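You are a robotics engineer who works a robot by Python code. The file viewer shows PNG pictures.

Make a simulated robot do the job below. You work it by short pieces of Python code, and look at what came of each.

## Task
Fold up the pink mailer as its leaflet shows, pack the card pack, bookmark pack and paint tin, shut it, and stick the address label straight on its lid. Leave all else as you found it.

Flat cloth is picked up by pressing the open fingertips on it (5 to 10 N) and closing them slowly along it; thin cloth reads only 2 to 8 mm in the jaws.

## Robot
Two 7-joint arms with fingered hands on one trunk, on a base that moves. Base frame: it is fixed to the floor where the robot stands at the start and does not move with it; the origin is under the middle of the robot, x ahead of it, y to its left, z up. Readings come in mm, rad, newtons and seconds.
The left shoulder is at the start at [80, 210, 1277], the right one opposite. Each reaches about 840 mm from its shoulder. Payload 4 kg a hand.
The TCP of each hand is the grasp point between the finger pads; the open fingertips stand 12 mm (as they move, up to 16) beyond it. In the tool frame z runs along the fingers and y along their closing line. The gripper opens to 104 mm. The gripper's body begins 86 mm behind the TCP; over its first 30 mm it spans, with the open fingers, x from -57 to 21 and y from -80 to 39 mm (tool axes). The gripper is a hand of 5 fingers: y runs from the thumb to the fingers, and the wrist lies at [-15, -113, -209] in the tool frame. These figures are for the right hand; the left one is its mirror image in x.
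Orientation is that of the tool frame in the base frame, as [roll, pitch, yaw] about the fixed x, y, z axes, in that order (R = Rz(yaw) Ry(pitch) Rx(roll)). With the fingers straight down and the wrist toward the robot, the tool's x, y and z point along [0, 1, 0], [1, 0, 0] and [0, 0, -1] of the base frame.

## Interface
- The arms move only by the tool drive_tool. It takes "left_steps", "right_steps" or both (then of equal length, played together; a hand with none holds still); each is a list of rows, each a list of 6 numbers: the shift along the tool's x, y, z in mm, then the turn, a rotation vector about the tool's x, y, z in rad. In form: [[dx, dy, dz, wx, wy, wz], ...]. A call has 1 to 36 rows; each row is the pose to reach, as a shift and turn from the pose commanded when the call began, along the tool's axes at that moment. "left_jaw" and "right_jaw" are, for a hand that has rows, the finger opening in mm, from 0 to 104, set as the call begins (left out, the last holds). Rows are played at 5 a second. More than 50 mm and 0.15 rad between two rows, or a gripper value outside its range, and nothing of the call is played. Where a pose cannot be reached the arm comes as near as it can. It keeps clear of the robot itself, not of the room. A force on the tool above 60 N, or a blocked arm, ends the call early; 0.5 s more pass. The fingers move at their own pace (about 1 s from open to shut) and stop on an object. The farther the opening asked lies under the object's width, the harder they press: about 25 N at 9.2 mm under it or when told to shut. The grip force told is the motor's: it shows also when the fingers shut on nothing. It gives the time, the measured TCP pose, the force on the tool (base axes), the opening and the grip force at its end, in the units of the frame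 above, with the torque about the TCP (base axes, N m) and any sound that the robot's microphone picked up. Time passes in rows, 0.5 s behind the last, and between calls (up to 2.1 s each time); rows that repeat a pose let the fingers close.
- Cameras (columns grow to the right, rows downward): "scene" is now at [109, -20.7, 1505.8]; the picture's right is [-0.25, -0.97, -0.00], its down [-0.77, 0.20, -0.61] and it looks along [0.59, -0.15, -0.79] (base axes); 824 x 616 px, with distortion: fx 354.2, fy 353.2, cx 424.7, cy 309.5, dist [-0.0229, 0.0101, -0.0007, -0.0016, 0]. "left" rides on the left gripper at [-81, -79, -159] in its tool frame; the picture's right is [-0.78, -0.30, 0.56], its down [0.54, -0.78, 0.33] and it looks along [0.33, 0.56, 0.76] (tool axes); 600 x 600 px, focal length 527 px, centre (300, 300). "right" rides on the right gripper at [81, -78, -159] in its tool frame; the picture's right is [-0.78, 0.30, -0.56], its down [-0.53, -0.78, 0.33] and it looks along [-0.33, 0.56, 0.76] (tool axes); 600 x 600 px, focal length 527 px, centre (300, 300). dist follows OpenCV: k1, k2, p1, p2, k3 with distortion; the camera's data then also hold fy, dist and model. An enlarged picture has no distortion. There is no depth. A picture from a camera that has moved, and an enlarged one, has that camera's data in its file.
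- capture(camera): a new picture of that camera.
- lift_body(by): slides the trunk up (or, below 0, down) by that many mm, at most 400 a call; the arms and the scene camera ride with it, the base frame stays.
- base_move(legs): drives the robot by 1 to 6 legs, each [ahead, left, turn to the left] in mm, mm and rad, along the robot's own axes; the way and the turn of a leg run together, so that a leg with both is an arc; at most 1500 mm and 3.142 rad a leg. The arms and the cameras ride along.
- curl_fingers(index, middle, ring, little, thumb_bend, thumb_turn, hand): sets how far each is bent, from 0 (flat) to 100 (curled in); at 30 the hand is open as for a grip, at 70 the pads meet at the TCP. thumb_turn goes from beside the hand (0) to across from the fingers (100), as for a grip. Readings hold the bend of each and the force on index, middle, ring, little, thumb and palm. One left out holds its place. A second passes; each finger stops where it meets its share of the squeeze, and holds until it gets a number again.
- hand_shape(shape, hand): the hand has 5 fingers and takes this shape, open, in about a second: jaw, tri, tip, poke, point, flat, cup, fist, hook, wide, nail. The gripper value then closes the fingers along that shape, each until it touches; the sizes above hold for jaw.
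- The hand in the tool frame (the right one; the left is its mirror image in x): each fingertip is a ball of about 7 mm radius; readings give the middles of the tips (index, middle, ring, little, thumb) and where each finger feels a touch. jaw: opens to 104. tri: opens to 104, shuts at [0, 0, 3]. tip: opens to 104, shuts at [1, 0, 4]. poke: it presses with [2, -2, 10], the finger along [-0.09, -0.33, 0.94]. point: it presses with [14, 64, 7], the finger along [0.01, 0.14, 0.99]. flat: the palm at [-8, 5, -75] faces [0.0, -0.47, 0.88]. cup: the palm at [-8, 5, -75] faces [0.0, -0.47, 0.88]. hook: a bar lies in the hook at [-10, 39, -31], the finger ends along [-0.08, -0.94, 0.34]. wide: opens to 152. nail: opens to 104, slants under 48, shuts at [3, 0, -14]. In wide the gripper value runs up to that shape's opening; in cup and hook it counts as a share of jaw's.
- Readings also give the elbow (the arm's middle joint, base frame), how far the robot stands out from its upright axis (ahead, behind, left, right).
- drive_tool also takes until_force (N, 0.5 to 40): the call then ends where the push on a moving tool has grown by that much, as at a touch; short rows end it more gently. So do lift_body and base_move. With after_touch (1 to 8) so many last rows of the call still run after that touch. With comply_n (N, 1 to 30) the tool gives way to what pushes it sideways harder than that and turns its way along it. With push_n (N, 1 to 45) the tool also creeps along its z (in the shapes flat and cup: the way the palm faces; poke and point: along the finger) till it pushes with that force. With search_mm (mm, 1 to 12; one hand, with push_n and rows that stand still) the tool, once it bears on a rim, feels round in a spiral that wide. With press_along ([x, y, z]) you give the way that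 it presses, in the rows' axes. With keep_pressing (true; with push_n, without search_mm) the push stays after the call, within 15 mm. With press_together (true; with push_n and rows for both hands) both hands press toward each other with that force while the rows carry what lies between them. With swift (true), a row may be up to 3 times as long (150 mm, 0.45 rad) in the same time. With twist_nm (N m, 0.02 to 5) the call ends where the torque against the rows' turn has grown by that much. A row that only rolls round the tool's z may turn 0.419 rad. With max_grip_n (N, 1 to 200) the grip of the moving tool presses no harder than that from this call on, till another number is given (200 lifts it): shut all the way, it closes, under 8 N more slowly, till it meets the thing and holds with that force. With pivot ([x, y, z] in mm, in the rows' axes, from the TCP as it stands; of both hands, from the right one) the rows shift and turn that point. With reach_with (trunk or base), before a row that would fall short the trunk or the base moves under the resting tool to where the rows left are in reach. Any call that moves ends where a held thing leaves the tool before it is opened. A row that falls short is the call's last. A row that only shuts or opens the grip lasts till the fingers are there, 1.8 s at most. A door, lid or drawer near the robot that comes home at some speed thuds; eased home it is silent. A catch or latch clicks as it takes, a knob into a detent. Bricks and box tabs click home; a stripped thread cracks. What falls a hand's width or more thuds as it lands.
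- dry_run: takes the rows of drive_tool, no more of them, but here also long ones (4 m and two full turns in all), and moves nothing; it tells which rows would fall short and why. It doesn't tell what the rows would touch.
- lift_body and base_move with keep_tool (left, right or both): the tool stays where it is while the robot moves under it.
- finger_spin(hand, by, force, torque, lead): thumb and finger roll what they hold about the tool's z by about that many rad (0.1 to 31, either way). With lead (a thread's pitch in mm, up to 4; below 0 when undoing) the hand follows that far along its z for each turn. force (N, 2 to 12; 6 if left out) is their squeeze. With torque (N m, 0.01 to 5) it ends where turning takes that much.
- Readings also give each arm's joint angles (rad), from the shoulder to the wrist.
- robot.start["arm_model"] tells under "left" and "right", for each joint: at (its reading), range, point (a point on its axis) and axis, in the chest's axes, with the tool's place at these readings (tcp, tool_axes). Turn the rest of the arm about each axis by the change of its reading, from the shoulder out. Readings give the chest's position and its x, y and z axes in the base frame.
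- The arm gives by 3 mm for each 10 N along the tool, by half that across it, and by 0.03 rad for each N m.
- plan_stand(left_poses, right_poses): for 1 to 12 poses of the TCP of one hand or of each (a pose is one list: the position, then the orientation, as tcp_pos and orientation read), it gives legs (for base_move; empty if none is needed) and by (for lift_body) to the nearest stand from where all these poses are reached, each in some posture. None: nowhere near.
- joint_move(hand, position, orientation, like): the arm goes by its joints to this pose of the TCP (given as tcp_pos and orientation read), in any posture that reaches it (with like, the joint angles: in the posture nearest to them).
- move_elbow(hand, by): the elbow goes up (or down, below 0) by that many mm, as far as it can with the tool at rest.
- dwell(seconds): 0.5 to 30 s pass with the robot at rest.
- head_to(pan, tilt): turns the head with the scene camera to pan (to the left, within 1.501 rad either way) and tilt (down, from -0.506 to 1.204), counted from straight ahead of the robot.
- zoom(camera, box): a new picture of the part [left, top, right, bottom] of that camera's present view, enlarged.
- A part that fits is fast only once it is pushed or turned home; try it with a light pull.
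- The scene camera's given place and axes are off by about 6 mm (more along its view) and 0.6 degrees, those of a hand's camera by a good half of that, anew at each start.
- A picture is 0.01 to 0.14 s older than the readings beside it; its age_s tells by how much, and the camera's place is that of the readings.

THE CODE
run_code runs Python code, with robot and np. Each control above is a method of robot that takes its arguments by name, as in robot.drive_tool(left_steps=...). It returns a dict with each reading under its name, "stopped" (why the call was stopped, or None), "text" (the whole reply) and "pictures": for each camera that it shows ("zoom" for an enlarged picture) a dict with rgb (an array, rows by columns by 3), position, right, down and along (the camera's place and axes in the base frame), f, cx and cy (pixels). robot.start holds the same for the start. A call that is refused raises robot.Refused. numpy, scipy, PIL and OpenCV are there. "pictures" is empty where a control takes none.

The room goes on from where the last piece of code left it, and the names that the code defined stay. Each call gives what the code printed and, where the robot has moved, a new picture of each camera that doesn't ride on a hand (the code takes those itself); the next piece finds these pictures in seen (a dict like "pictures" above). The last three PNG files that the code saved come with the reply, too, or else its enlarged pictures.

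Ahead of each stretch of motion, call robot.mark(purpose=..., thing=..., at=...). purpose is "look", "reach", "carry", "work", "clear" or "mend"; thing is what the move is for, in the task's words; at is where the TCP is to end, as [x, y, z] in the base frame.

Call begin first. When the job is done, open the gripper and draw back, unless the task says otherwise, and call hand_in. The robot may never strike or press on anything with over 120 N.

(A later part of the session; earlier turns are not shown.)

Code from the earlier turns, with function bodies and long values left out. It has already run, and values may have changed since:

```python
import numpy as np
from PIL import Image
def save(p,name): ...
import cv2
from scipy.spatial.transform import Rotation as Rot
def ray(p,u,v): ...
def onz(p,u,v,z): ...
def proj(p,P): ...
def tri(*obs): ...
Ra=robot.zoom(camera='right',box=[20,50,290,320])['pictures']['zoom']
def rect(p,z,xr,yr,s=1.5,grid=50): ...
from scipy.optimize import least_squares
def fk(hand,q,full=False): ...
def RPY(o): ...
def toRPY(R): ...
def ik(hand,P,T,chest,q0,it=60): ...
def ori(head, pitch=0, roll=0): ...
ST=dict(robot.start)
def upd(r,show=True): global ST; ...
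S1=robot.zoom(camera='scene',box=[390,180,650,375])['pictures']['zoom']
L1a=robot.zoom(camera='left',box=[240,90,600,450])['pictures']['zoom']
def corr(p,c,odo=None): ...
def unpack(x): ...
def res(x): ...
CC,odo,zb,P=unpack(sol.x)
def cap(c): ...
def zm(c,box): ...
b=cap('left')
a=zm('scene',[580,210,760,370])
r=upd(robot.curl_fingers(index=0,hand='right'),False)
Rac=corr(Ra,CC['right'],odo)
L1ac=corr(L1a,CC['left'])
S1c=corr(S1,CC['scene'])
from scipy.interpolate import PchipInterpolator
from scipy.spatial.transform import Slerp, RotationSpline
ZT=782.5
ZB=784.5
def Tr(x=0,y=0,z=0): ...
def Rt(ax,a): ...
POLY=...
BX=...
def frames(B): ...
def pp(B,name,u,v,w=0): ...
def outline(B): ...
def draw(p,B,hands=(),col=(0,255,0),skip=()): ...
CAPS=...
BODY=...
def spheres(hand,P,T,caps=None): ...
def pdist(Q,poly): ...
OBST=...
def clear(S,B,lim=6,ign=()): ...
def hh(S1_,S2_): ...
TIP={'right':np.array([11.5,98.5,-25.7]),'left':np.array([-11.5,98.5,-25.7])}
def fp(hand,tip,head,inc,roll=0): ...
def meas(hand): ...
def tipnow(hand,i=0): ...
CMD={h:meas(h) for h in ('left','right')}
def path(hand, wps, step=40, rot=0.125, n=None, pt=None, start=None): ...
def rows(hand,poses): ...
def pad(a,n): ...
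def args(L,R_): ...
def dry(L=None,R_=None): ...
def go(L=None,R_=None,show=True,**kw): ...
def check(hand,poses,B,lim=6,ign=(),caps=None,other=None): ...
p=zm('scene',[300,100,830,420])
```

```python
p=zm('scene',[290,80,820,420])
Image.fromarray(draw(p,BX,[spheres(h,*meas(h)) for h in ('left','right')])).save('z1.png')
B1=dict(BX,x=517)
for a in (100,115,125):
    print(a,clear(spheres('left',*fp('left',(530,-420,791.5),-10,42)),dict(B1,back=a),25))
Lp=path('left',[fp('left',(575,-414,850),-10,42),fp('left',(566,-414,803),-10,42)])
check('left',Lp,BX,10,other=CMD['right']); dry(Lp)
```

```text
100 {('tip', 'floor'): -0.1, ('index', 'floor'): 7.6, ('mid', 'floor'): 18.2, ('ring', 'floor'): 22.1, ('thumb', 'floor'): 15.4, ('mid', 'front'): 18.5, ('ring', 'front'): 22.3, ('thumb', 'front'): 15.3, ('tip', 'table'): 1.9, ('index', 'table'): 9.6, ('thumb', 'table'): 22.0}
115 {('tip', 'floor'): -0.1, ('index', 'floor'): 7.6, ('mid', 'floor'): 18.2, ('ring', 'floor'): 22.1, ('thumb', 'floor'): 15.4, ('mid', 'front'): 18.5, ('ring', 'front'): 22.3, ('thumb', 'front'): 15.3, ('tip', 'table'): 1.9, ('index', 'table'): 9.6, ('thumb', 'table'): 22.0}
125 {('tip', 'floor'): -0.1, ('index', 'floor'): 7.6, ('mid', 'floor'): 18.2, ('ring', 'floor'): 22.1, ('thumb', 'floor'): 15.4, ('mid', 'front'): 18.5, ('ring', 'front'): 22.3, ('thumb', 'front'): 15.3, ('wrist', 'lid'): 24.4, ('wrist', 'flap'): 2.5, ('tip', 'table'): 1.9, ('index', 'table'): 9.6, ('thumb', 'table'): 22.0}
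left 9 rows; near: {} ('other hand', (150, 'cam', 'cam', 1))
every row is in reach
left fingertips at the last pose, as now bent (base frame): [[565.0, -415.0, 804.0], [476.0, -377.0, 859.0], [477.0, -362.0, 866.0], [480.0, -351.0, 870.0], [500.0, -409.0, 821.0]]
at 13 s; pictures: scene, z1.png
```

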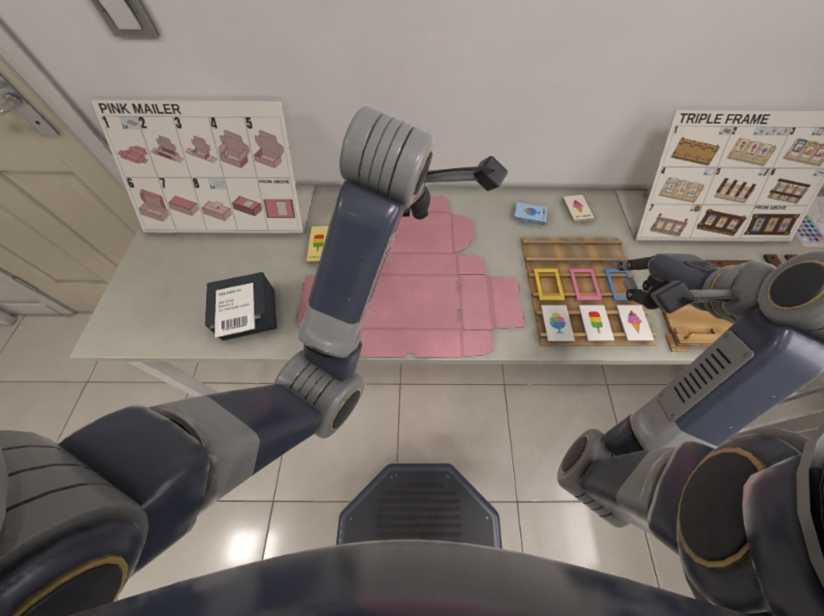

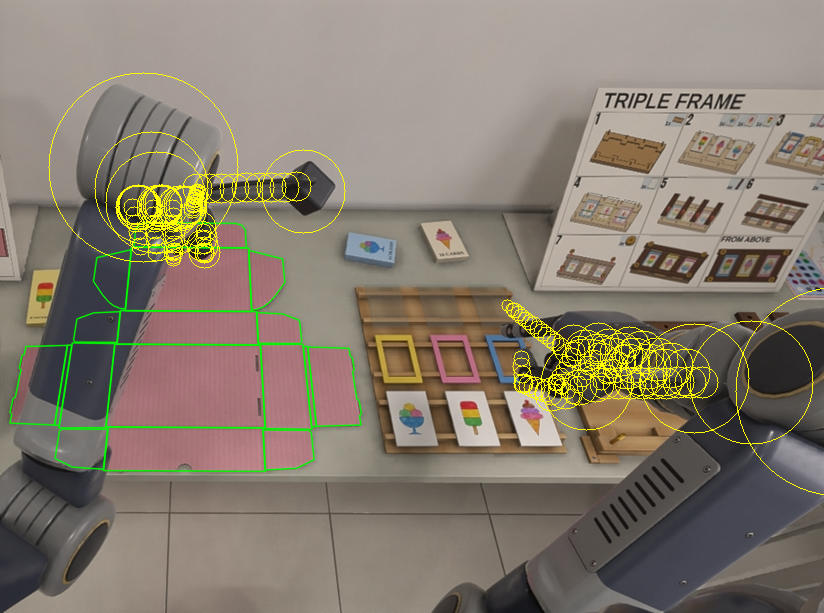

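```python
robot.mark(purpose='reach',thing='pink mailer',at=list(fp('left',(565,-414,791),-20,42)[0]))
Lp=path('left',[fp('left',(572,-414,850),-20,42),fp('left',(565,-414,800),-20,42)])
r=go(Lp)
Lp=path('left',[fp('left',(565,-414,780),-20,42)],step=3)
r=go(Lp,until_force=5)
print(r['left_fingertips'][0],r['left_bend'])
```

```text
t 15.3 stopped: None
left [470.6, -368.5, 798.7] [-2.899, -0.001, 1.223] F [0.1, 0.1, -1.1] gap 50.9 ff [0.1, 0.0, 0.0, 0.0, 0.0, 0.0]
right [455.7, -758.1, 1038.8] [-3.139, -0.003, 1.571] F [-0.4, 0.4, 1.2] gap 52.6 ff [0.1, 0.0, 0.0, 0.1, 0.0, 0.0]
  > left joints allow a turn about the tool's z of: [3.316, -2.967]
  left tip [ 560.4 -413.6  799.4] err 2.7 q [-0.36, -0.0, -0.06, 1.68, -0.03, -1.27, 0.07]
t 17.3 stopped: stopped in row 7 (left hand): the force on the tool changed by as much as was asked; the commanded pose now lies on the row's line, as far along as the tool got
left [474.4, -369.2, 787.0] [-2.916, 0.0, 1.223] F [0.2, -0.2, 3.5] gap 49.6 ff [3.4, 0.0, 0.0, 0.0, 0.1, 0.1]
right [456.4, -758.2, 1038.4] [-3.137, -0.003, 1.571] F [-1.5, -0.1, -0.5] gap 50.5 ff [0.0, 0.0, 0.0, 0.0, 0.0, 0.0]
  > left_touch: [[-11.5, 96.2, -17.4], -, -, -, -]
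  > left joints allow a turn about the tool's z of: [3.142, -2.967]
  > stopped in row 7 (left hand): the force on the tool changed by as much as was asked; the commanded pose now lies on the row's line, as far along as the tool got
  left tip [ 562.8 -413.3  787.8] err 8.2 q [-0.36, -0.01, -0.06, 1.65, -0.03, -1.22, 0.07]
[-11.3, 95.5, -22.7] [1.0, 100.0, 100.0, 100.0, 98.0, 87.0]
at 17 s; pictures: scene
```

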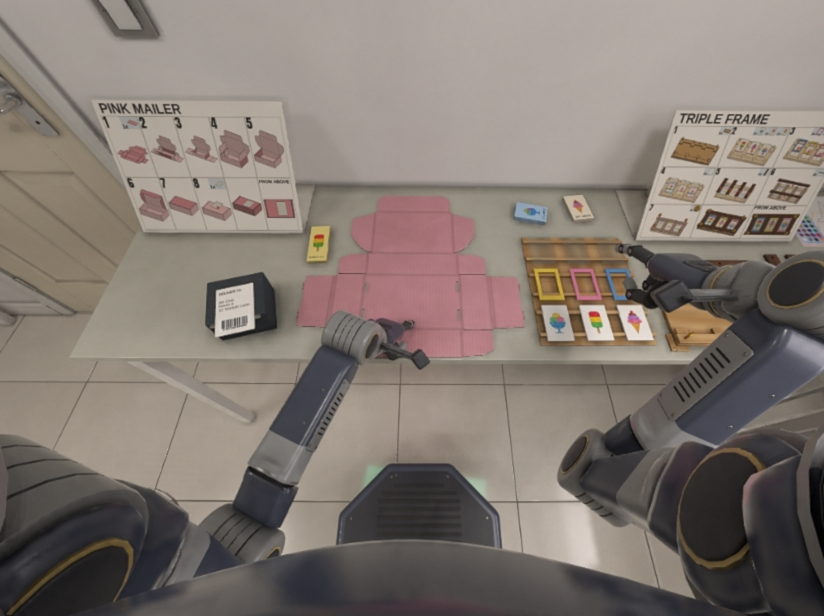

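```python
print(ST['right_fingertips'],ST['right_bend'])
def online(start,poses,P):
    W=[start]+list(poses); best=None
    for (A,TA),(B_,TB) in zip(W[:-1],W[1:]):
        e=B_-A; t=0 if e@e<1e-9 else np.clip((P-A)@e/(e@e),0,1); Q=A+t*e; d=np.linalg.norm(Q-P)
        if best is None or d<best[0]: best=(d,Q,Slerp([0,1],Rot.from_matrix([TA,TB]))(t).as_matrix())
    return best[1],best[2]
def go(L=None,R_=None,show=True,**kw):
    r=upd(robot.drive_tool(**args(L,R_),**kw),show)
    for h,p in (('left',L),('right',R_)):
        if p:
            err=np.linalg.norm(meas(h)[0]-p[-1][0])
            CMD[h]=online(CMD[h],p,meas(h)[0]) if r['stopped'] else p[-1]
            if show: print(' ',h,'tip',tipnow(h),'err %.1f'%err,'q',np.round(ST[h+'_joint angles'],2).tolist())
    return r
CMD['left']=online(fp('left',(565,-414,800),-20,42),Lp,meas('left')[0])
TIP={'right':np.array([11.5,96,-23.5]),'left':np.array([-11.5,96,-23.5])}
CAPS['long'][0]=('tip',(11.5,96,-23.5),(11.5,89,-29),7)
ZT=781;ZB=783;BX['z']=ZB;OBST['table']=((481,-1700,763),(1020,330,ZT))
def ctip(h): return CMD[h][0]+CMD[h][1]@TIP[h]
def sh(pose,d): return (pose[0]+np.array(d,float),pose[1])
print(ctip('left'))
c=CMD['left']
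Lp=[sh(c,(0,0,-2.5))]+[sh(c,(-112*(3*t*t-2*t**3),0,-2.5)) for t in np.linspace(0,1,15)[1:]]
Rp=path('right',[fp('right',(670,-640,900),65,36),fp('right',(678,-580,815),88,38)],n=15)
B1=dict(BX,x=518)
check('right',Rp,B1,15,other=Lp); dry(Lp,Rp)
```

```text
[[11.9, 96.3, -25.6], [-9.9, -7.3, -57.3], [-25.0, -9.3, -63.5], [-35.9, -9.4, -66.9], [18.6, 31.0, -27.5]] [0.0, 100.0, 100.0, 100.0, 99.0, 87.0]
[ 562.2 -413.   786.6]
right 15 rows; near: {} ('other hand', (270, 'tip', 'tip', 14))
every row is in reach
left fingertips at the last pose, as now bent (base frame): [[448.0, -414.0, 782.0], [371.0, -362.0, 840.0], [374.0, -348.0, 846.0], [379.0, -337.0, 850.0], [389.0, -398.0, 801.0]]
right fingertips at the last pose, as now bent (base frame): [[677.0, -581.0, 817.0], [696.0, -677.0, 866.0], [711.0, -680.0, 873.0], [723.0, -680.0, 877.0], [669.0, -644.0, 830.0]]
at 17 s; pictures: scene
```

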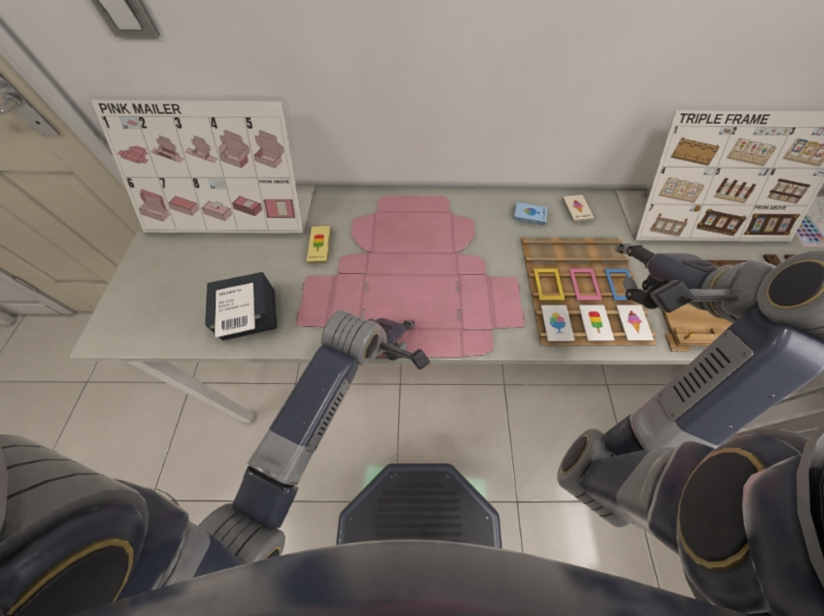

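```python
robot.mark(purpose='work',thing='pink mailer',at=list(Lp[-1][0]))
r=go(Lp,Rp)
def look(B=None,box=(270,170,570,440),hands=True,name='z1.png'):
    global PS,PL,PR
    PS=zm('scene',box); Image.fromarray(draw(PS,B) if B else PS['rgb']).save(name)
    if hands:
        PL=cap('left');PR=cap('right')
        Image.fromarray(np.hstack([draw(p,B) if B else p['rgb'] for p in (PL,PR)])).save('z2.png')
look(B1)
```

```text
t 20.8 stopped: None
left [362.3, -369.9, 784.3] [-2.904, -0.002, 1.221] F [-0.2, 0.0, 2.5] gap 52.1 ff [2.5, 0.0, 0.0, 0.0, 0.1, 0.0]
right [686.9, -679.8, 809.3] [-2.96, -0.002, 3.107] F [-0.1, 0.6, 0.0] gap 50.5 ff [0.0, 0.1, 0.1, 0.0, 0.1, 0.0]
  > left_touch: [[-11.1, 99.0, -20.7], -, -, -, -]
  > left joints allow a turn about the tool's z of: [1.92, -1.222]
  > right joints allow a turn about the tool's z of: [3.142, 0.0]
  left tip [ 453.9 -416.3  788.1] err 1.8 q [-0.43, -0.36, -0.18, 1.9, -0.17, -1.15, 0.27]
  right tip [ 678.5 -580.1  817.1] err 1.4 q [0.23, 1.04, -0.18, 0.23, 0.63, -1.37, -1.85]
at 21 s; pictures: scene, z1.png, z2.png
```

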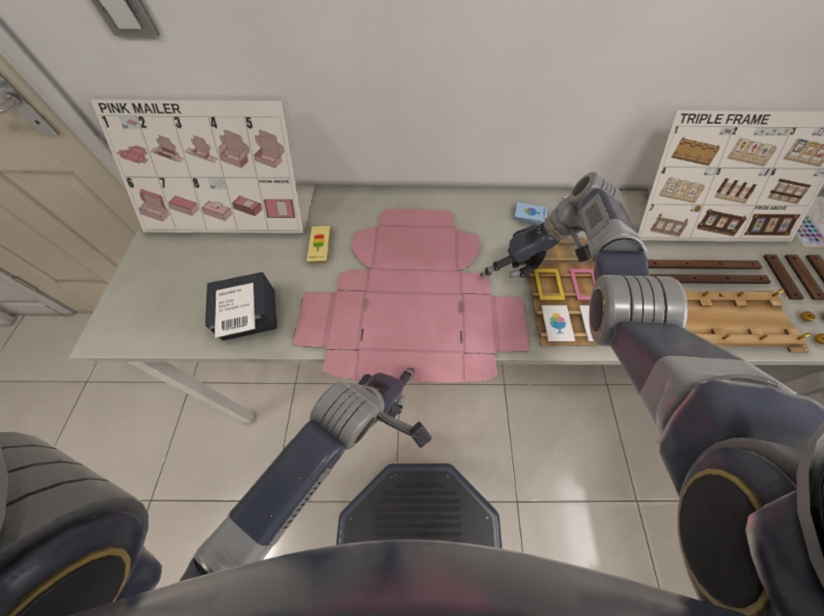

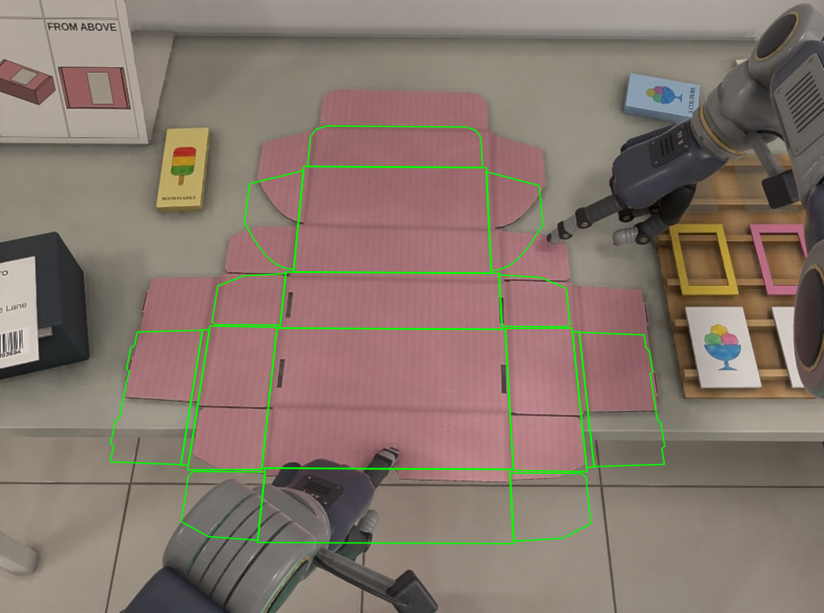

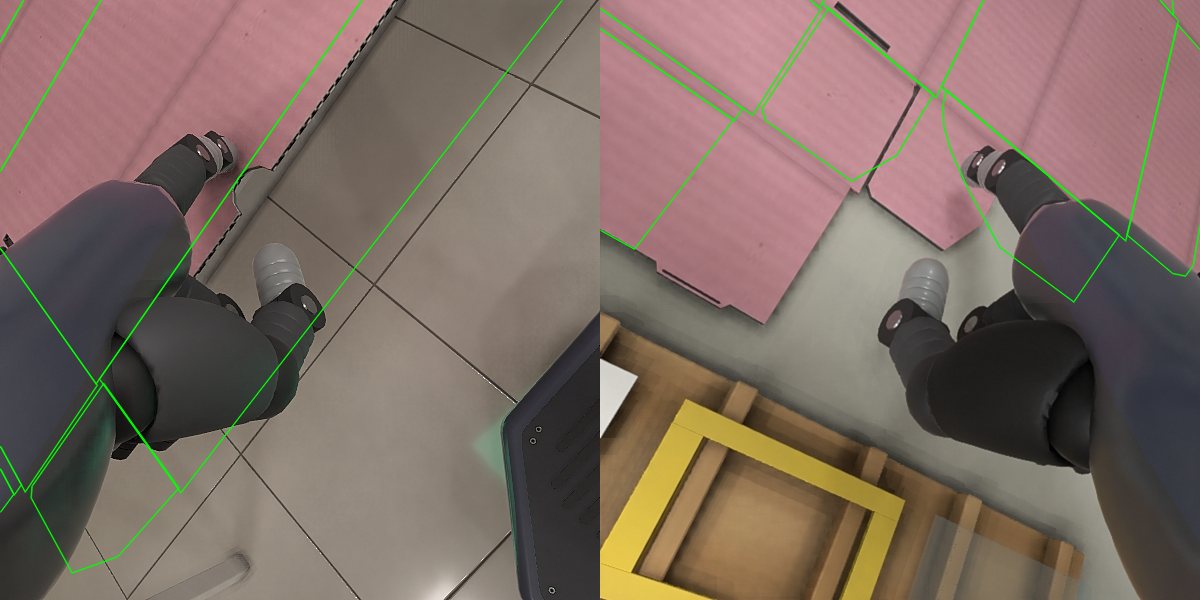

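```python
def fit(B,obs,keys,prior=None,show=True):
    def mk(x): return dict(B,**dict(zip(keys,map(float,x))))
    def rs(x):
        F=frames(mk(x)); o=[]
        for p,n,u,v,a,b in obs:
            M,_,sg=F[n]; P=(M@[u,v*sg,0,1])[:3]; d=(P-p['position'])@p['along']
            o+=list((proj(p,P)-[a,b])*d/p['f'])
        for k,xx in zip(keys,x): o.append((xx-B[k])/(prior or {}).get(k,100))
        return np.array(o)
    s=least_squares(rs,[B[k] for k in keys],loss='soft_l1')
    if show: print({k:round(float(v),1) for k,v in zip(keys,s.x)},'res',np.linalg.norm(s.fun[:2*len(obs)].reshape(-1,2),axis=1))
    return mk(s.x)
obs=[(PS,'floor',39,109.3,290,305),(PS,'floor',-39,109.3,281,374),(PS,'floor',39,-109.3,502,311),(PS,'floor',-39,-109.3,503,379),
(PS,'inL',65.5,68.5,125,397),(PS,'inL',65.5,-68.5,150,277),(PS,'inR',65.5,68.5,645,289),(PS,'inR',65.5,-68.5,657,410),
(PS,'wingR',59.5,119,544,150),(PS,'wingL',59.5,119,261,143),(PS,'lid',0,-105,494,228),(PS,'lid',0,105,303,223),
(PR,'inR',65.5,68.5,165,323),(PR,'eBR',70,50,345,249),(PR,'floor',74,-113,318,86),(PR,'floor',39,-109.3,262,26),(PS,'front',68,113,512,481),(PL,'front',68,10.5,273,167),(PL,'front',68,-10.5,240,214)]
BX=fit(dict(BX,x=572),obs,['x','y','yaw','tilt','front','back','z'],{'z':1})
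Image.fromarray(draw(PS,BX)).save('z1.png');Image.fromarray(np.hstack([draw(p,BX) for p in (PL,PR)])).save('z2.png')
print(tipnow('left'),proj(PL,tipnow('left')),proj(PS,tipnow('left')),proj(PR,tipnow('right')),proj(PS,tipnow('right')))
```

```text
{'x': 575.7, 'y': -416.8, 'yaw': -1.2, 'tilt': 1.7, 'front': 0.5, 'back': -3.3, 'z': 783.4} res [1.3 0.5 1.1 1.1 1.5 1.  2.6 2.  1.1 2.2 1.8 1.5 2.8 2.4 2.2 0.8 2.1 1.4 1.6]
[ 453.9 -416.3  788.1] [222.1 155.8] [390.5 456.6] [372.3 171.3] [552.9 240.6]
at 21 s; pictures: z1.png, z2.png
```

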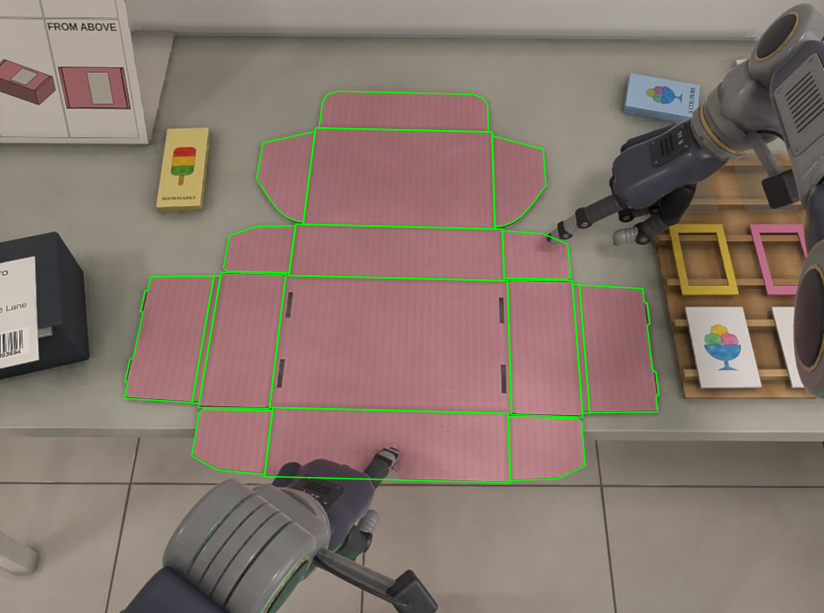

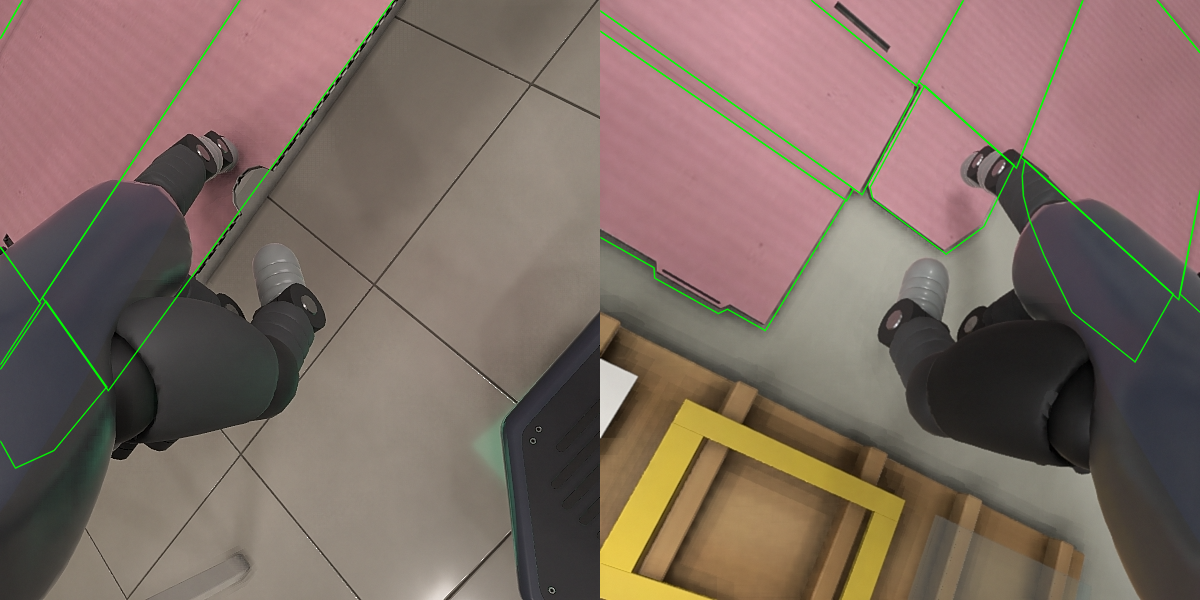

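```python
BX=dict(BX,tilt=0,back=0,front=0,z=783)
q0=pp(BX,'wingR',56,10); print(q0)
Rp=path('right',[fp('right',(q0[0]-8,q0[1]-4,812),72,40),fp('right',(q0[0],q0[1],792),68,41)],step=15,n=6)
c=CMD['left']; Lp=[c,c,c]+[sh(c,(0,0,-d)) for d in (1.7,3.4,5)]
check('right',Rp,[dict(BX,tilt=t) for t in (1,1,1,3,5,8)],12); dry(Lp,Rp)
```

```text
[ 724.3 -580.5  783. ]
right 6 rows; near: {('tip', 'eBR'): (7.1, 4), ('index', 'eBR'): (10.3, 5), ('tip', 'table'): (4.0, 5)} 
every row is in reach
left fingertips at the last pose, as now bent (base frame): [[452.0, -415.0, 780.0], [371.0, -362.0, 835.0], [374.0, -348.0, 841.0], [379.0, -337.0, 845.0], [389.0, -398.0, 796.0]]
right fingertips at the last pose, as now bent (base frame): [[724.0, -581.0, 794.0], [709.0, -676.0, 848.0], [723.0, -683.0, 855.0], [734.0, -687.0, 859.0], [695.0, -637.0, 810.0]]
at 21 s; pictures: scene
```

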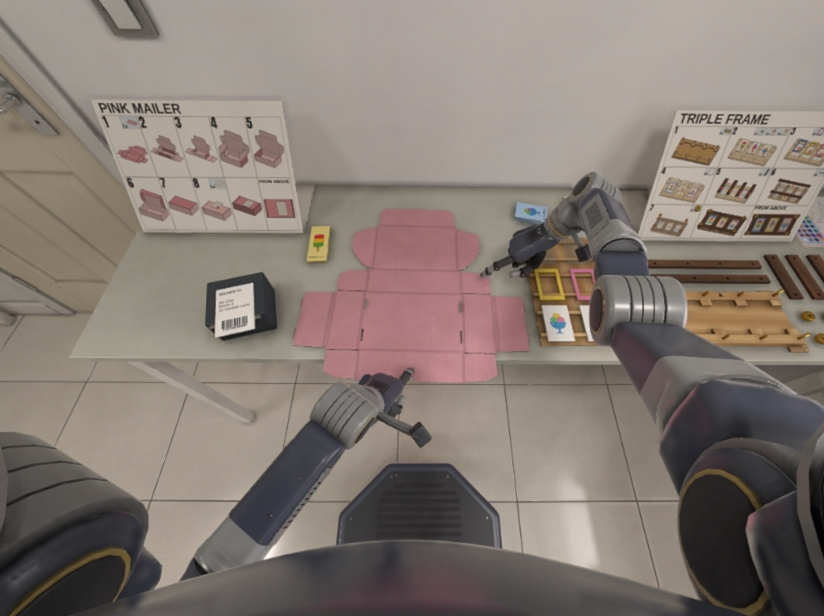

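```python
robot.mark(purpose='work',thing='pink mailer back wall',at=list(Rp[-1][0]))
r=go(Lp,Rp)
look(None)
```

```text
t 23.3 stopped: None
left [360.6, -368.4, 780.0] [-2.915, 0.002, 1.215] F [-0.6, -1.2, 5.0] gap 51.3 ff [5.0, 0.0, 0.1, 0.1, 0.0, 0.0]
right [698.1, -677.8, 792.9] [-2.913, 0.002, 2.756] F [-0.3, 0.2, -0.2] gap 50.5 ff [0.2, 0.0, 0.0, 0.0, 0.0, 0.0]
  > left_touch: [[-10.8, 98.8, -20.3], -, -, -, -]
  > left joints allow a turn about the tool's z of: [2.094, -1.396]
  > right joints allow a turn about the tool's z of: [2.443, 0.0]
  left tip [ 451.  -413.9  784.3] err 0.8 q [-0.43, -0.37, -0.18, 1.89, -0.17, -1.12, 0.26]
  right tip [ 724.5 -581.   796. ] err 2.6 q [0.22, 0.96, -0.17, 0.32, 0.58, -1.22, -1.5]
at 24 s; pictures: scene, z1.png, z2.png
```

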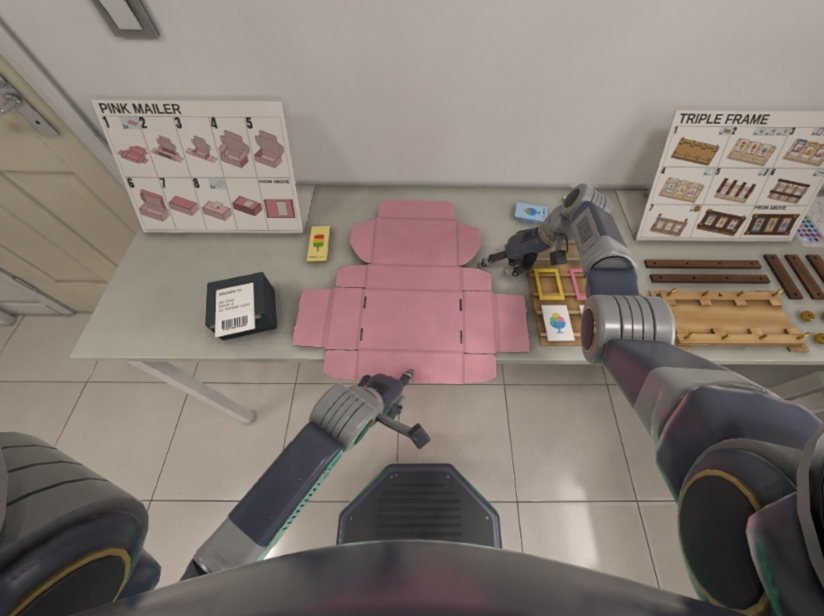

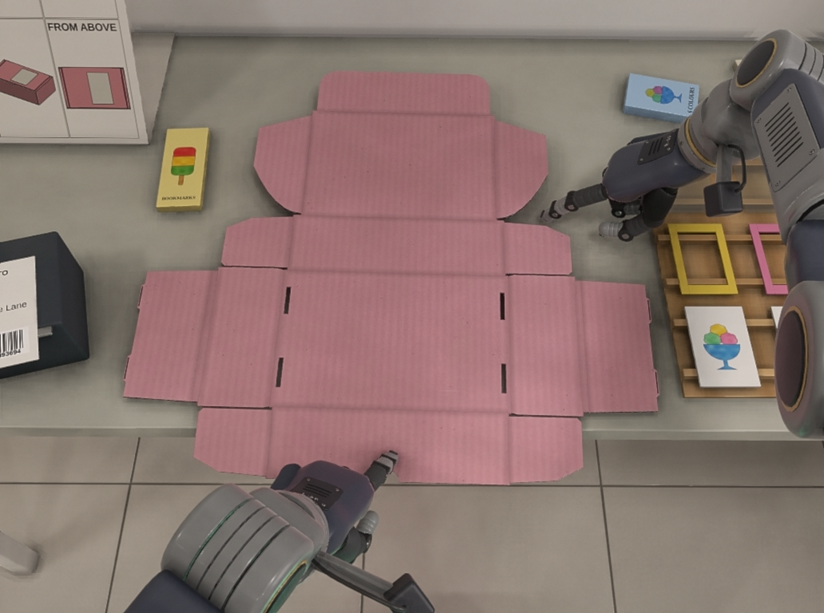

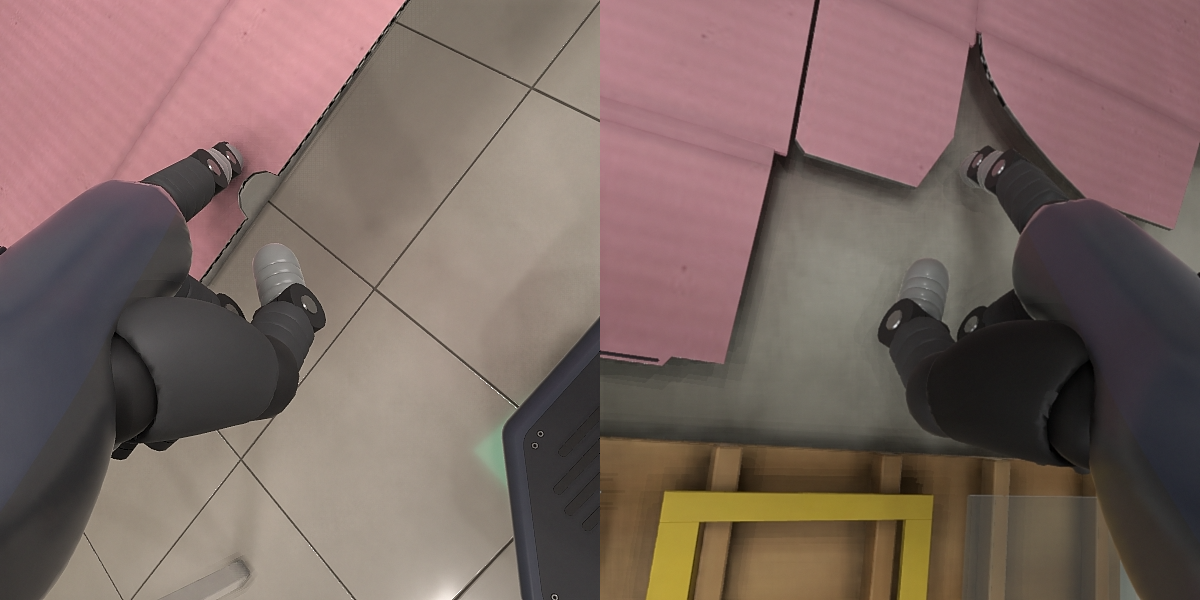

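```python
obs=[(PS,'floor',39,109.3,288,300),(PS,'floor',-39,109.3,279,372),(PS,'floor',39,-109.3,502,306),(PS,'floor',-39,-109.3,503,378),
(PS,'inL',65.5,68.5,123,397),(PS,'inL',65.5,-68.5,147,271),(PS,'inR',65.5,68.5,645,285),(PS,'inR',65.5,-68.5,657,411),
(PS,'wingR',59.5,119,546,134),(PS,'wingL',59.5,119,259,127),(PS,'lid',0,-105,497,218),(PS,'lid',0,105,301,214),
(PR,'inR',65.5,68.5,123,363),(PR,'eBR',70,50,317,186),(PR,'lid',0,-105,378,35),(PR,'wingR',59.5,119,572,229),(PS,'front',68,113,510,484),(PL,'front',68,10.5,278,175),(PL,'front',68,-10.5,246,220)]
Bt=fit(BX,obs,['x','y','yaw','tilt','front','back','z','outL','outR'],{'z':1,'outL':2,'outR':2})
print(pp(Bt,'wingR',42,35),pp(Bt,'lid',0,-105),tri((PS,497,218),(PR,378,35)),tri((PS,546,134),(PR,572,229)))
```

```text
{'x': 575.3, 'y': -416.2, 'yaw': -1.4, 'tilt': 6.2, 'front': -3.7, 'back': -3.3, 'z': 783.4, 'outL': -0.3, 'outR': -0.4} res [1.4 0.3 0.2 0.5 0.3 0.5 1.  1.1 0.6 0.3 2.2 1.  2.9 2.6 0.8 3.3 1.8 0.8 1.7]
[ 747.6 -566.9  806.2] [ 713.6 -524.6  804.6] (array([ 714.7, -525.3,  805.5]), [0.8, 0.8]) (array([ 827.9, -584.9,  812.9]), [1.0, 1.0])
at 24 s; pictures: none, as the robot has not moved
```

```python
from scipy.optimize import brentq
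def touchpose(hand,B,panel,u,v,head,inc,panels=None,roll=0,parts=('tip','index'),w0=-9,side=-1):
    # finger on the outer (side=-1) or inner face of the panel, moved along the normal till it just touches
    F=frames(B); panels=panels or [panel]
    def pose(w): return fp(hand,pp(B,panel,u,v,side*w),head,inc,roll)
    def gap(w):
        C,Rr,N=spheres(hand,*pose(w)); m=np.array([n in parts for n in N]); g=1e9
        for n in panels:
            M,k,sg=F[n]; Q=(C[m]-M[:3,3])@M[:3,:3]; Q[:,1]*=sg; g=min(g,(pdist(Q,POLY[k])-Rr[m]).min())
        return g
    w=60
    while w>0 and gap(w)>0: w-=1
    return pose(brentq(gap,w,w+1) if 0<w<60 else w)
BX=dict(Bt,tilt=0,front=0,back=0,outL=0,outR=0,z=783)
Bu=dict(Bt,tilt=9.5)
t1=pp(Bu,'wingR',24,32); print(t1)
c=CMD['left']
Rp=path('right',[fp('right',(t1[0]-6,t1[1]-14,790),68,39),fp('right',(t1[0],t1[1],790),68,38)],n=5)
Lp=[sh(c,(0,0,-d)) for d in (1.5,3,3,3,3)]
check('right',Rp,Bu,12); dry(Lp,Rp)
A=[14,20,28,36,44,52,60,68,76,84,90,96,102]
def backpose(a):
    B=dict(BX,back=a)
    return touchpose('right',B,'lid',32,-104.5-np.interp(a,[14,40,75],[24,18,-10]),np.interp(a,[14,50,90,110],[68,76,94,98]),np.interp(a,[14,60],[38,42]),['lid','wingR','back'])
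Rq=[backpose(a) for a in A]
Lh=fp('left',(598,-440,788),-20,50)
print([np.round(P+T@TIP['right']) for P,T in Rq])
check('right',Rq,[dict(BX,back=a) for a in A],8,other=Lh); dry(None,Rq)
for a in (102,112,122): check('left',[Lh],dict(BX,back=a),20)
```

```text
[ 743.2 -548.8  821.5]
right 5 rows; near: {('tip', 'table'): (2.0, 2), ('index', 'table'): (10.6, 4), ('index', 'wingR'): (3.9, 4)} 
every row is in reach
left fingertips at the last pose, as now bent (base frame): [[450.0, -414.0, 775.0], [371.0, -362.0, 832.0], [374.0, -348.0, 838.0], [379.0, -337.0, 842.0], [389.0, -398.0, 793.0]]
right fingertips at the last pose, as now bent (base frame): [[743.0, -550.0, 792.0], [727.0, -647.0, 841.0], [741.0, -654.0, 848.0], [752.0, -658.0, 852.0], [714.0, -607.0, 805.0]]
[array([ 750., -549.,  778.]), array([ 751., -548.,  786.]), array([ 752., -546.,  798.]), array([ 751., -544.,  809.]), array([ 750., -540.,  820.]), array([ 746., -533.,  833.]), array([ 734., -527.,  848.]), array([ 716., -520.,  863.]), array([ 693., -514.,  875.]), array([ 668., -513.,  881.]), array([ 656., -513.,  883.]), array([ 645., -512.,  883.]), array([ 635., -512.,  883.])]
right 13 rows; near: {('index', 'wingR'): (0.0, 0), ('tip', 'table'): (-7.0, 0), ('index', 'table'): (-1.3, 0), ('mid', 'table'): (3.8, 0), ('ring', 'table'): (7.5, 0), ('thumb', 'table'): (0.9, 0), ('palm', 'wingR'): (-8.5, 7), ('thumb', 'wingR'): (-4.8, 9), ('tip', 'lid'): (-0.0, 11), ('index', 'lid'): (-0.0, 9), ('tip', 'wingR'): (2.4, 10)} ('other hand', (102, 'tip', 'index', 12))
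right hand would fall short: row 1, 2, 3, 4, 5, 6 (row 1: joint 4 at its end (1 is at the shoulder); short by 19.0 mm and 0.017 rad; another posture of the arm reaches the last pose; with reach_with the robot looks for a place from which the rows are in reach)
right fingertips at the last pose, as now bent (base frame): [[634.0, -513.0, 884.0], [666.0, -602.0, 940.0], [681.0, -602.0, 947.0], [693.0, -599.0, 951.0], [635.0, -576.0, 902.0]]
left 1 rows; near: {('tip', 'floor'): (-2.0, 0), ('index', 'floor'): (8.1, 0), ('tip', 'table'): (0.0, 0), ('index', 'table'): (10.1, 0)} 
left 1 rows; near: {('tip', 'floor'): (-2.0, 0), ('index', 'floor'): (8.1, 0), ('wrist', 'flap'): (1.8, 0), ('tip', 'table'): (0.0, 0), ('index', 'table'): (10.1, 0)} 
left 1 rows; near: {('tip', 'floor'): (-2.0, 0), ('index', 'floor'): (8.1, 0), ('palm', 'lid'): (9.6, 0), ('wrist', 'lid'): (-10.5, 0), ('palm', 'flap'): (15.9, 0), ('wrist', 'flap'): (-30.0, 0), ('cam', 'flap'): (12.6, 0), ('tip', 'table'): (0.0, 0), ('index', 'table'): (10.1, 0)}
at 24 s; pictures: scene
```

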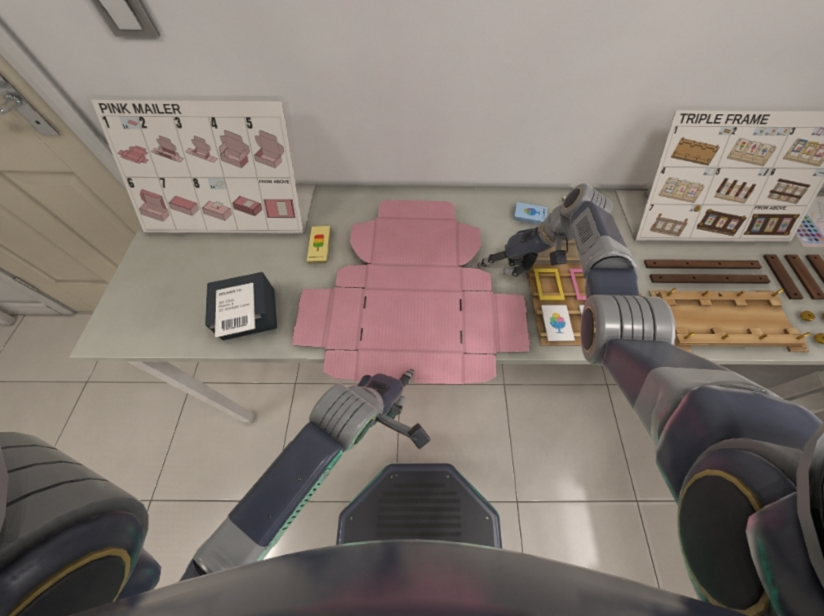

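```python
A=[22,30,38,46,54,62,70,78,85,91,97,103]
def backpose(a):
    B=dict(BX,back=a)
    return touchpose('right',B,'lid',np.interp(a,[22,60],[27,22]),-104.5-np.interp(a,[22,45,70],[22,16,8]),np.interp(a,[22,46,70,90,110],[62,70,86,97,100]),np.interp(a,[14,60],[38,40]),['lid','wingR','back'])
Rq=[backpose(a) for a in A]
Lh=fp('left',(588,-440,788),-20,45)
print([np.round(P+T@TIP['right']) for P,T in Rq])
check('right',Rq,[dict(BX,back=a) for a in A],8,other=Lh); dry(None,Rq)
for a in (112,122): check('left',[Lh],dict(BX,back=a),20)
```

```text
[array([ 746., -547.,  789.]), array([ 745., -545.,  800.]), array([ 743., -543.,  810.]), array([ 739., -540.,  821.]), array([ 731., -538.,  834.]), array([ 719., -535.,  846.]), array([ 701., -532.,  859.]), array([ 680., -531.,  868.]), array([ 665., -531.,  872.]), array([ 654., -531.,  873.]), array([ 644., -530.,  873.]), array([ 635., -530.,  873.])]
right 12 rows; near: {('thumb', 'eBR'): (6.3, 0), ('index', 'wingR'): (0.0, 0), ('tip', 'table'): (1.5, 0), ('palm', 'wingR'): (1.9, 6), ('tip', 'wingR'): (0.0, 10), ('tip', 'lid'): (3.0, 10)} ('other hand', (114, 'tip', 'index', 11))
every row is in reach
right fingertips at the last pose, as now bent (base frame): [[634.0, -531.0, 874.0], [670.0, -621.0, 927.0], [685.0, -620.0, 933.0], [697.0, -617.0, 937.0], [638.0, -594.0, 890.0]]
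left 1 rows; near: {('tip', 'floor'): (-2.0, 0), ('index', 'floor'): (7.6, 0), ('thumb', 'floor'): (18.6, 0), ('thumb', 'front'): (19.6, 0), ('tip', 'table'): (0.0, 0), ('index', 'table'): (9.6, 0)} 
left 1 rows; near: {('tip', 'floor'): (-2.0, 0), ('index', 'floor'): (7.6, 0), ('thumb', 'floor'): (18.6, 0), ('thumb', 'front'): (19.6, 0), ('wrist', 'lid'): (14.8, 0), ('wrist', 'flap'): (-9.9, 0), ('tip', 'table'): (0.0, 0), ('index', 'table'): (9.6, 0)}
at 24 s; pictures: scene
```

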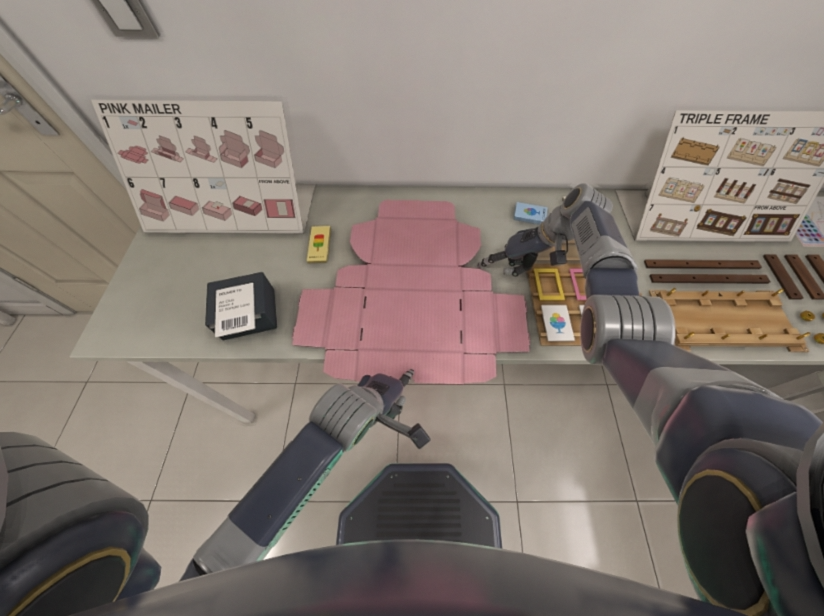

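```python
c=CMD['left']
Rp=path('right',[fp('right',(737,-563,790),64,39),sh(Rq[0],(0,0,1))],n=5)
Lp=[sh(c,(0,0,-d)) for d in (1.5,3,3,3,3,3)]
Lp+=path('left',[fp('left',(453,-415,800),-20,42),fp('left',(520,-428,828),-20,44),fp('left',(586,-440,822),-20,45),fp('left',(588,-440,806),-20,45)],start=Lp[-1],step=28)
robot.mark(purpose='work',thing='pink mailer back wall',at=list(Rp[-1][0]))
r=go(Lp,Rp)
look(None)
```

```text
t 26.6 stopped: None
left [497.7, -394.4, 809.5] [-2.845, 0.003, 1.222] F [0.5, -0.1, 0.5] gap 50.8 ff [0.0, 0.0, 0.0, 0.0, 0.0, 0.0]
right [709.9, -640.5, 786.2] [-2.957, 0.0, 2.653] F [0.0, -0.3, -0.2] gap 50.5 ff [0.0, 0.1, 0.1, 0.0, 0.0, 0.0]
  > left joints allow a turn about the tool's z of: [2.443, -2.443]
  > right joints allow a turn about the tool's z of: [2.269, 0.0]
  left tip [ 587.1 -439.5  806. ] err 2.8 q [-0.35, 0.16, -0.13, 1.57, -0.02, -1.38, 0.13]
  right tip [ 746.  -547.2  793.7] err 2.0 q [0.16, 0.94, -0.14, 0.33, 0.59, -1.13, -1.37]
at 27 s; pictures: scene, z1.png, z2.png
```

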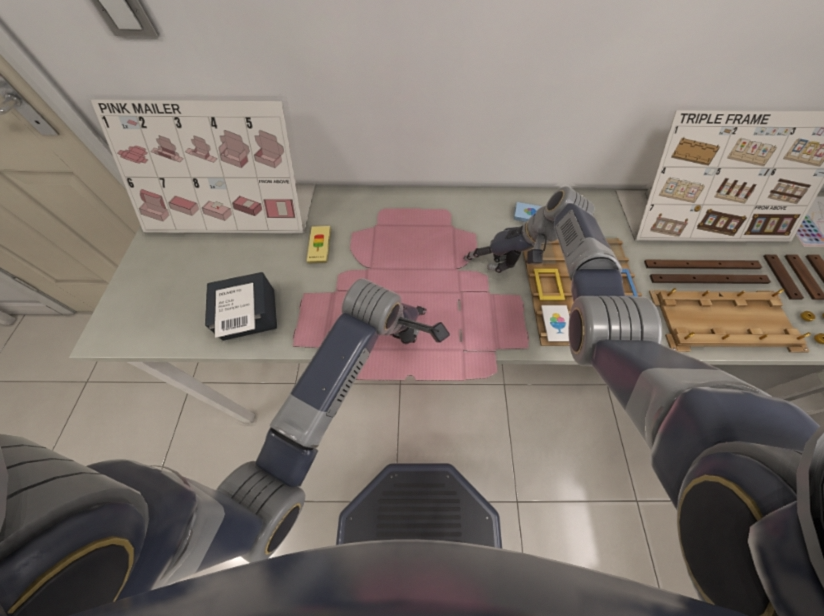

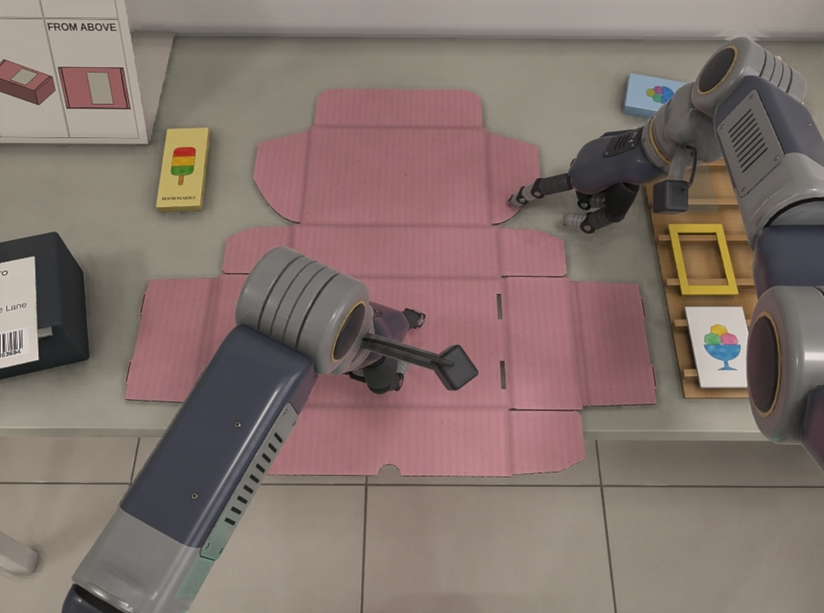

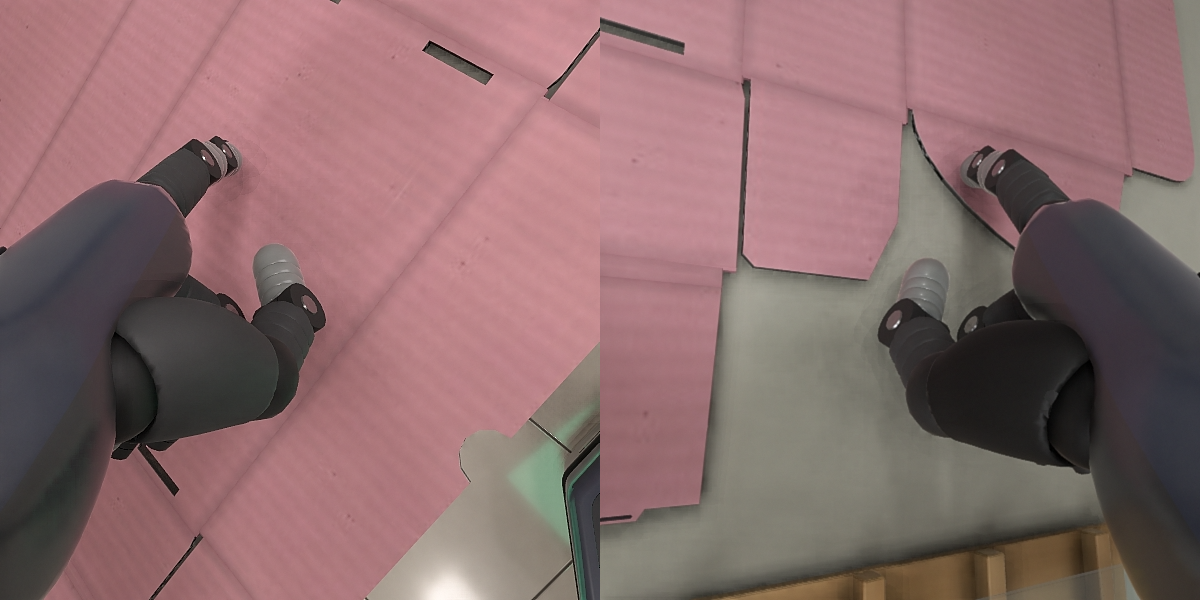

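```python
obs=[(PS,'floor',39,-109.3,499,306),(PS,'floor',-39,-109.3,502.5,375),
(PS,'inL',65.5,68.5,126,400),(PS,'inL',65.5,-68.5,148,280),(PS,'inR',65.5,68.5,641,283),(PS,'inR',65.5,-68.5,655,404),
(PS,'wingR',59.5,119,539,145),(PS,'wingL',59.5,119,257,144),(PS,'lid',0,-105,492,224),(PS,'lid',0,105,300,223),
(PR,'inR',65.5,68.5,99,503),(PR,'eBR',70,50,267,279),(PR,'lid',0,-105,311,109),(PR,'floor',74,-113,148,80),(PS,'front',68,113,512,475),(PL,'front',68,10.5,513,436),(PL,'front',68,-10.5,469,481),
(PL,'floor',-39,-109.3,458,62),(PL,'floor',-74,-113,547,96),(PL,'floor',-74,113,200,536)]
Bn=fit(BX,obs,['x','y','yaw','tilt','front','back','z'],{'z':1})
print(tri((PS,492,224),(PR,311,109)),tri((PS,502.5,375),(PL,458,62)),tri((PS,399,475),(PL,513,436)))
a=zm('right',[230,80,430,280]);save(a,'z1.png')
a=zm('scene',[380,320,530,400]);save(a,'z2.png')
```

```text
{'x': 578.6, 'y': -416.4, 'yaw': -0.0, 'tilt': 1.4, 'front': 1.5, 'back': -2.5, 'z': 783.0} res [1.2 1.2 1.4 1.2 1.9 2.4 1.5 1.5 1.6 1.3 3.3 2.6 1.3 2.3 2.  1.9 0.4 0.8 2.4 2.5]
(array([ 721.9, -521.7,  786.2]), [0.2, 0.2]) (array([ 535.2, -523.5,  793. ]), [0.3, 0.3]) (array([ 437. , -426.6,  783.6]), [2.2, 2.2])
at 27 s; pictures: z1.png, z2.png
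```

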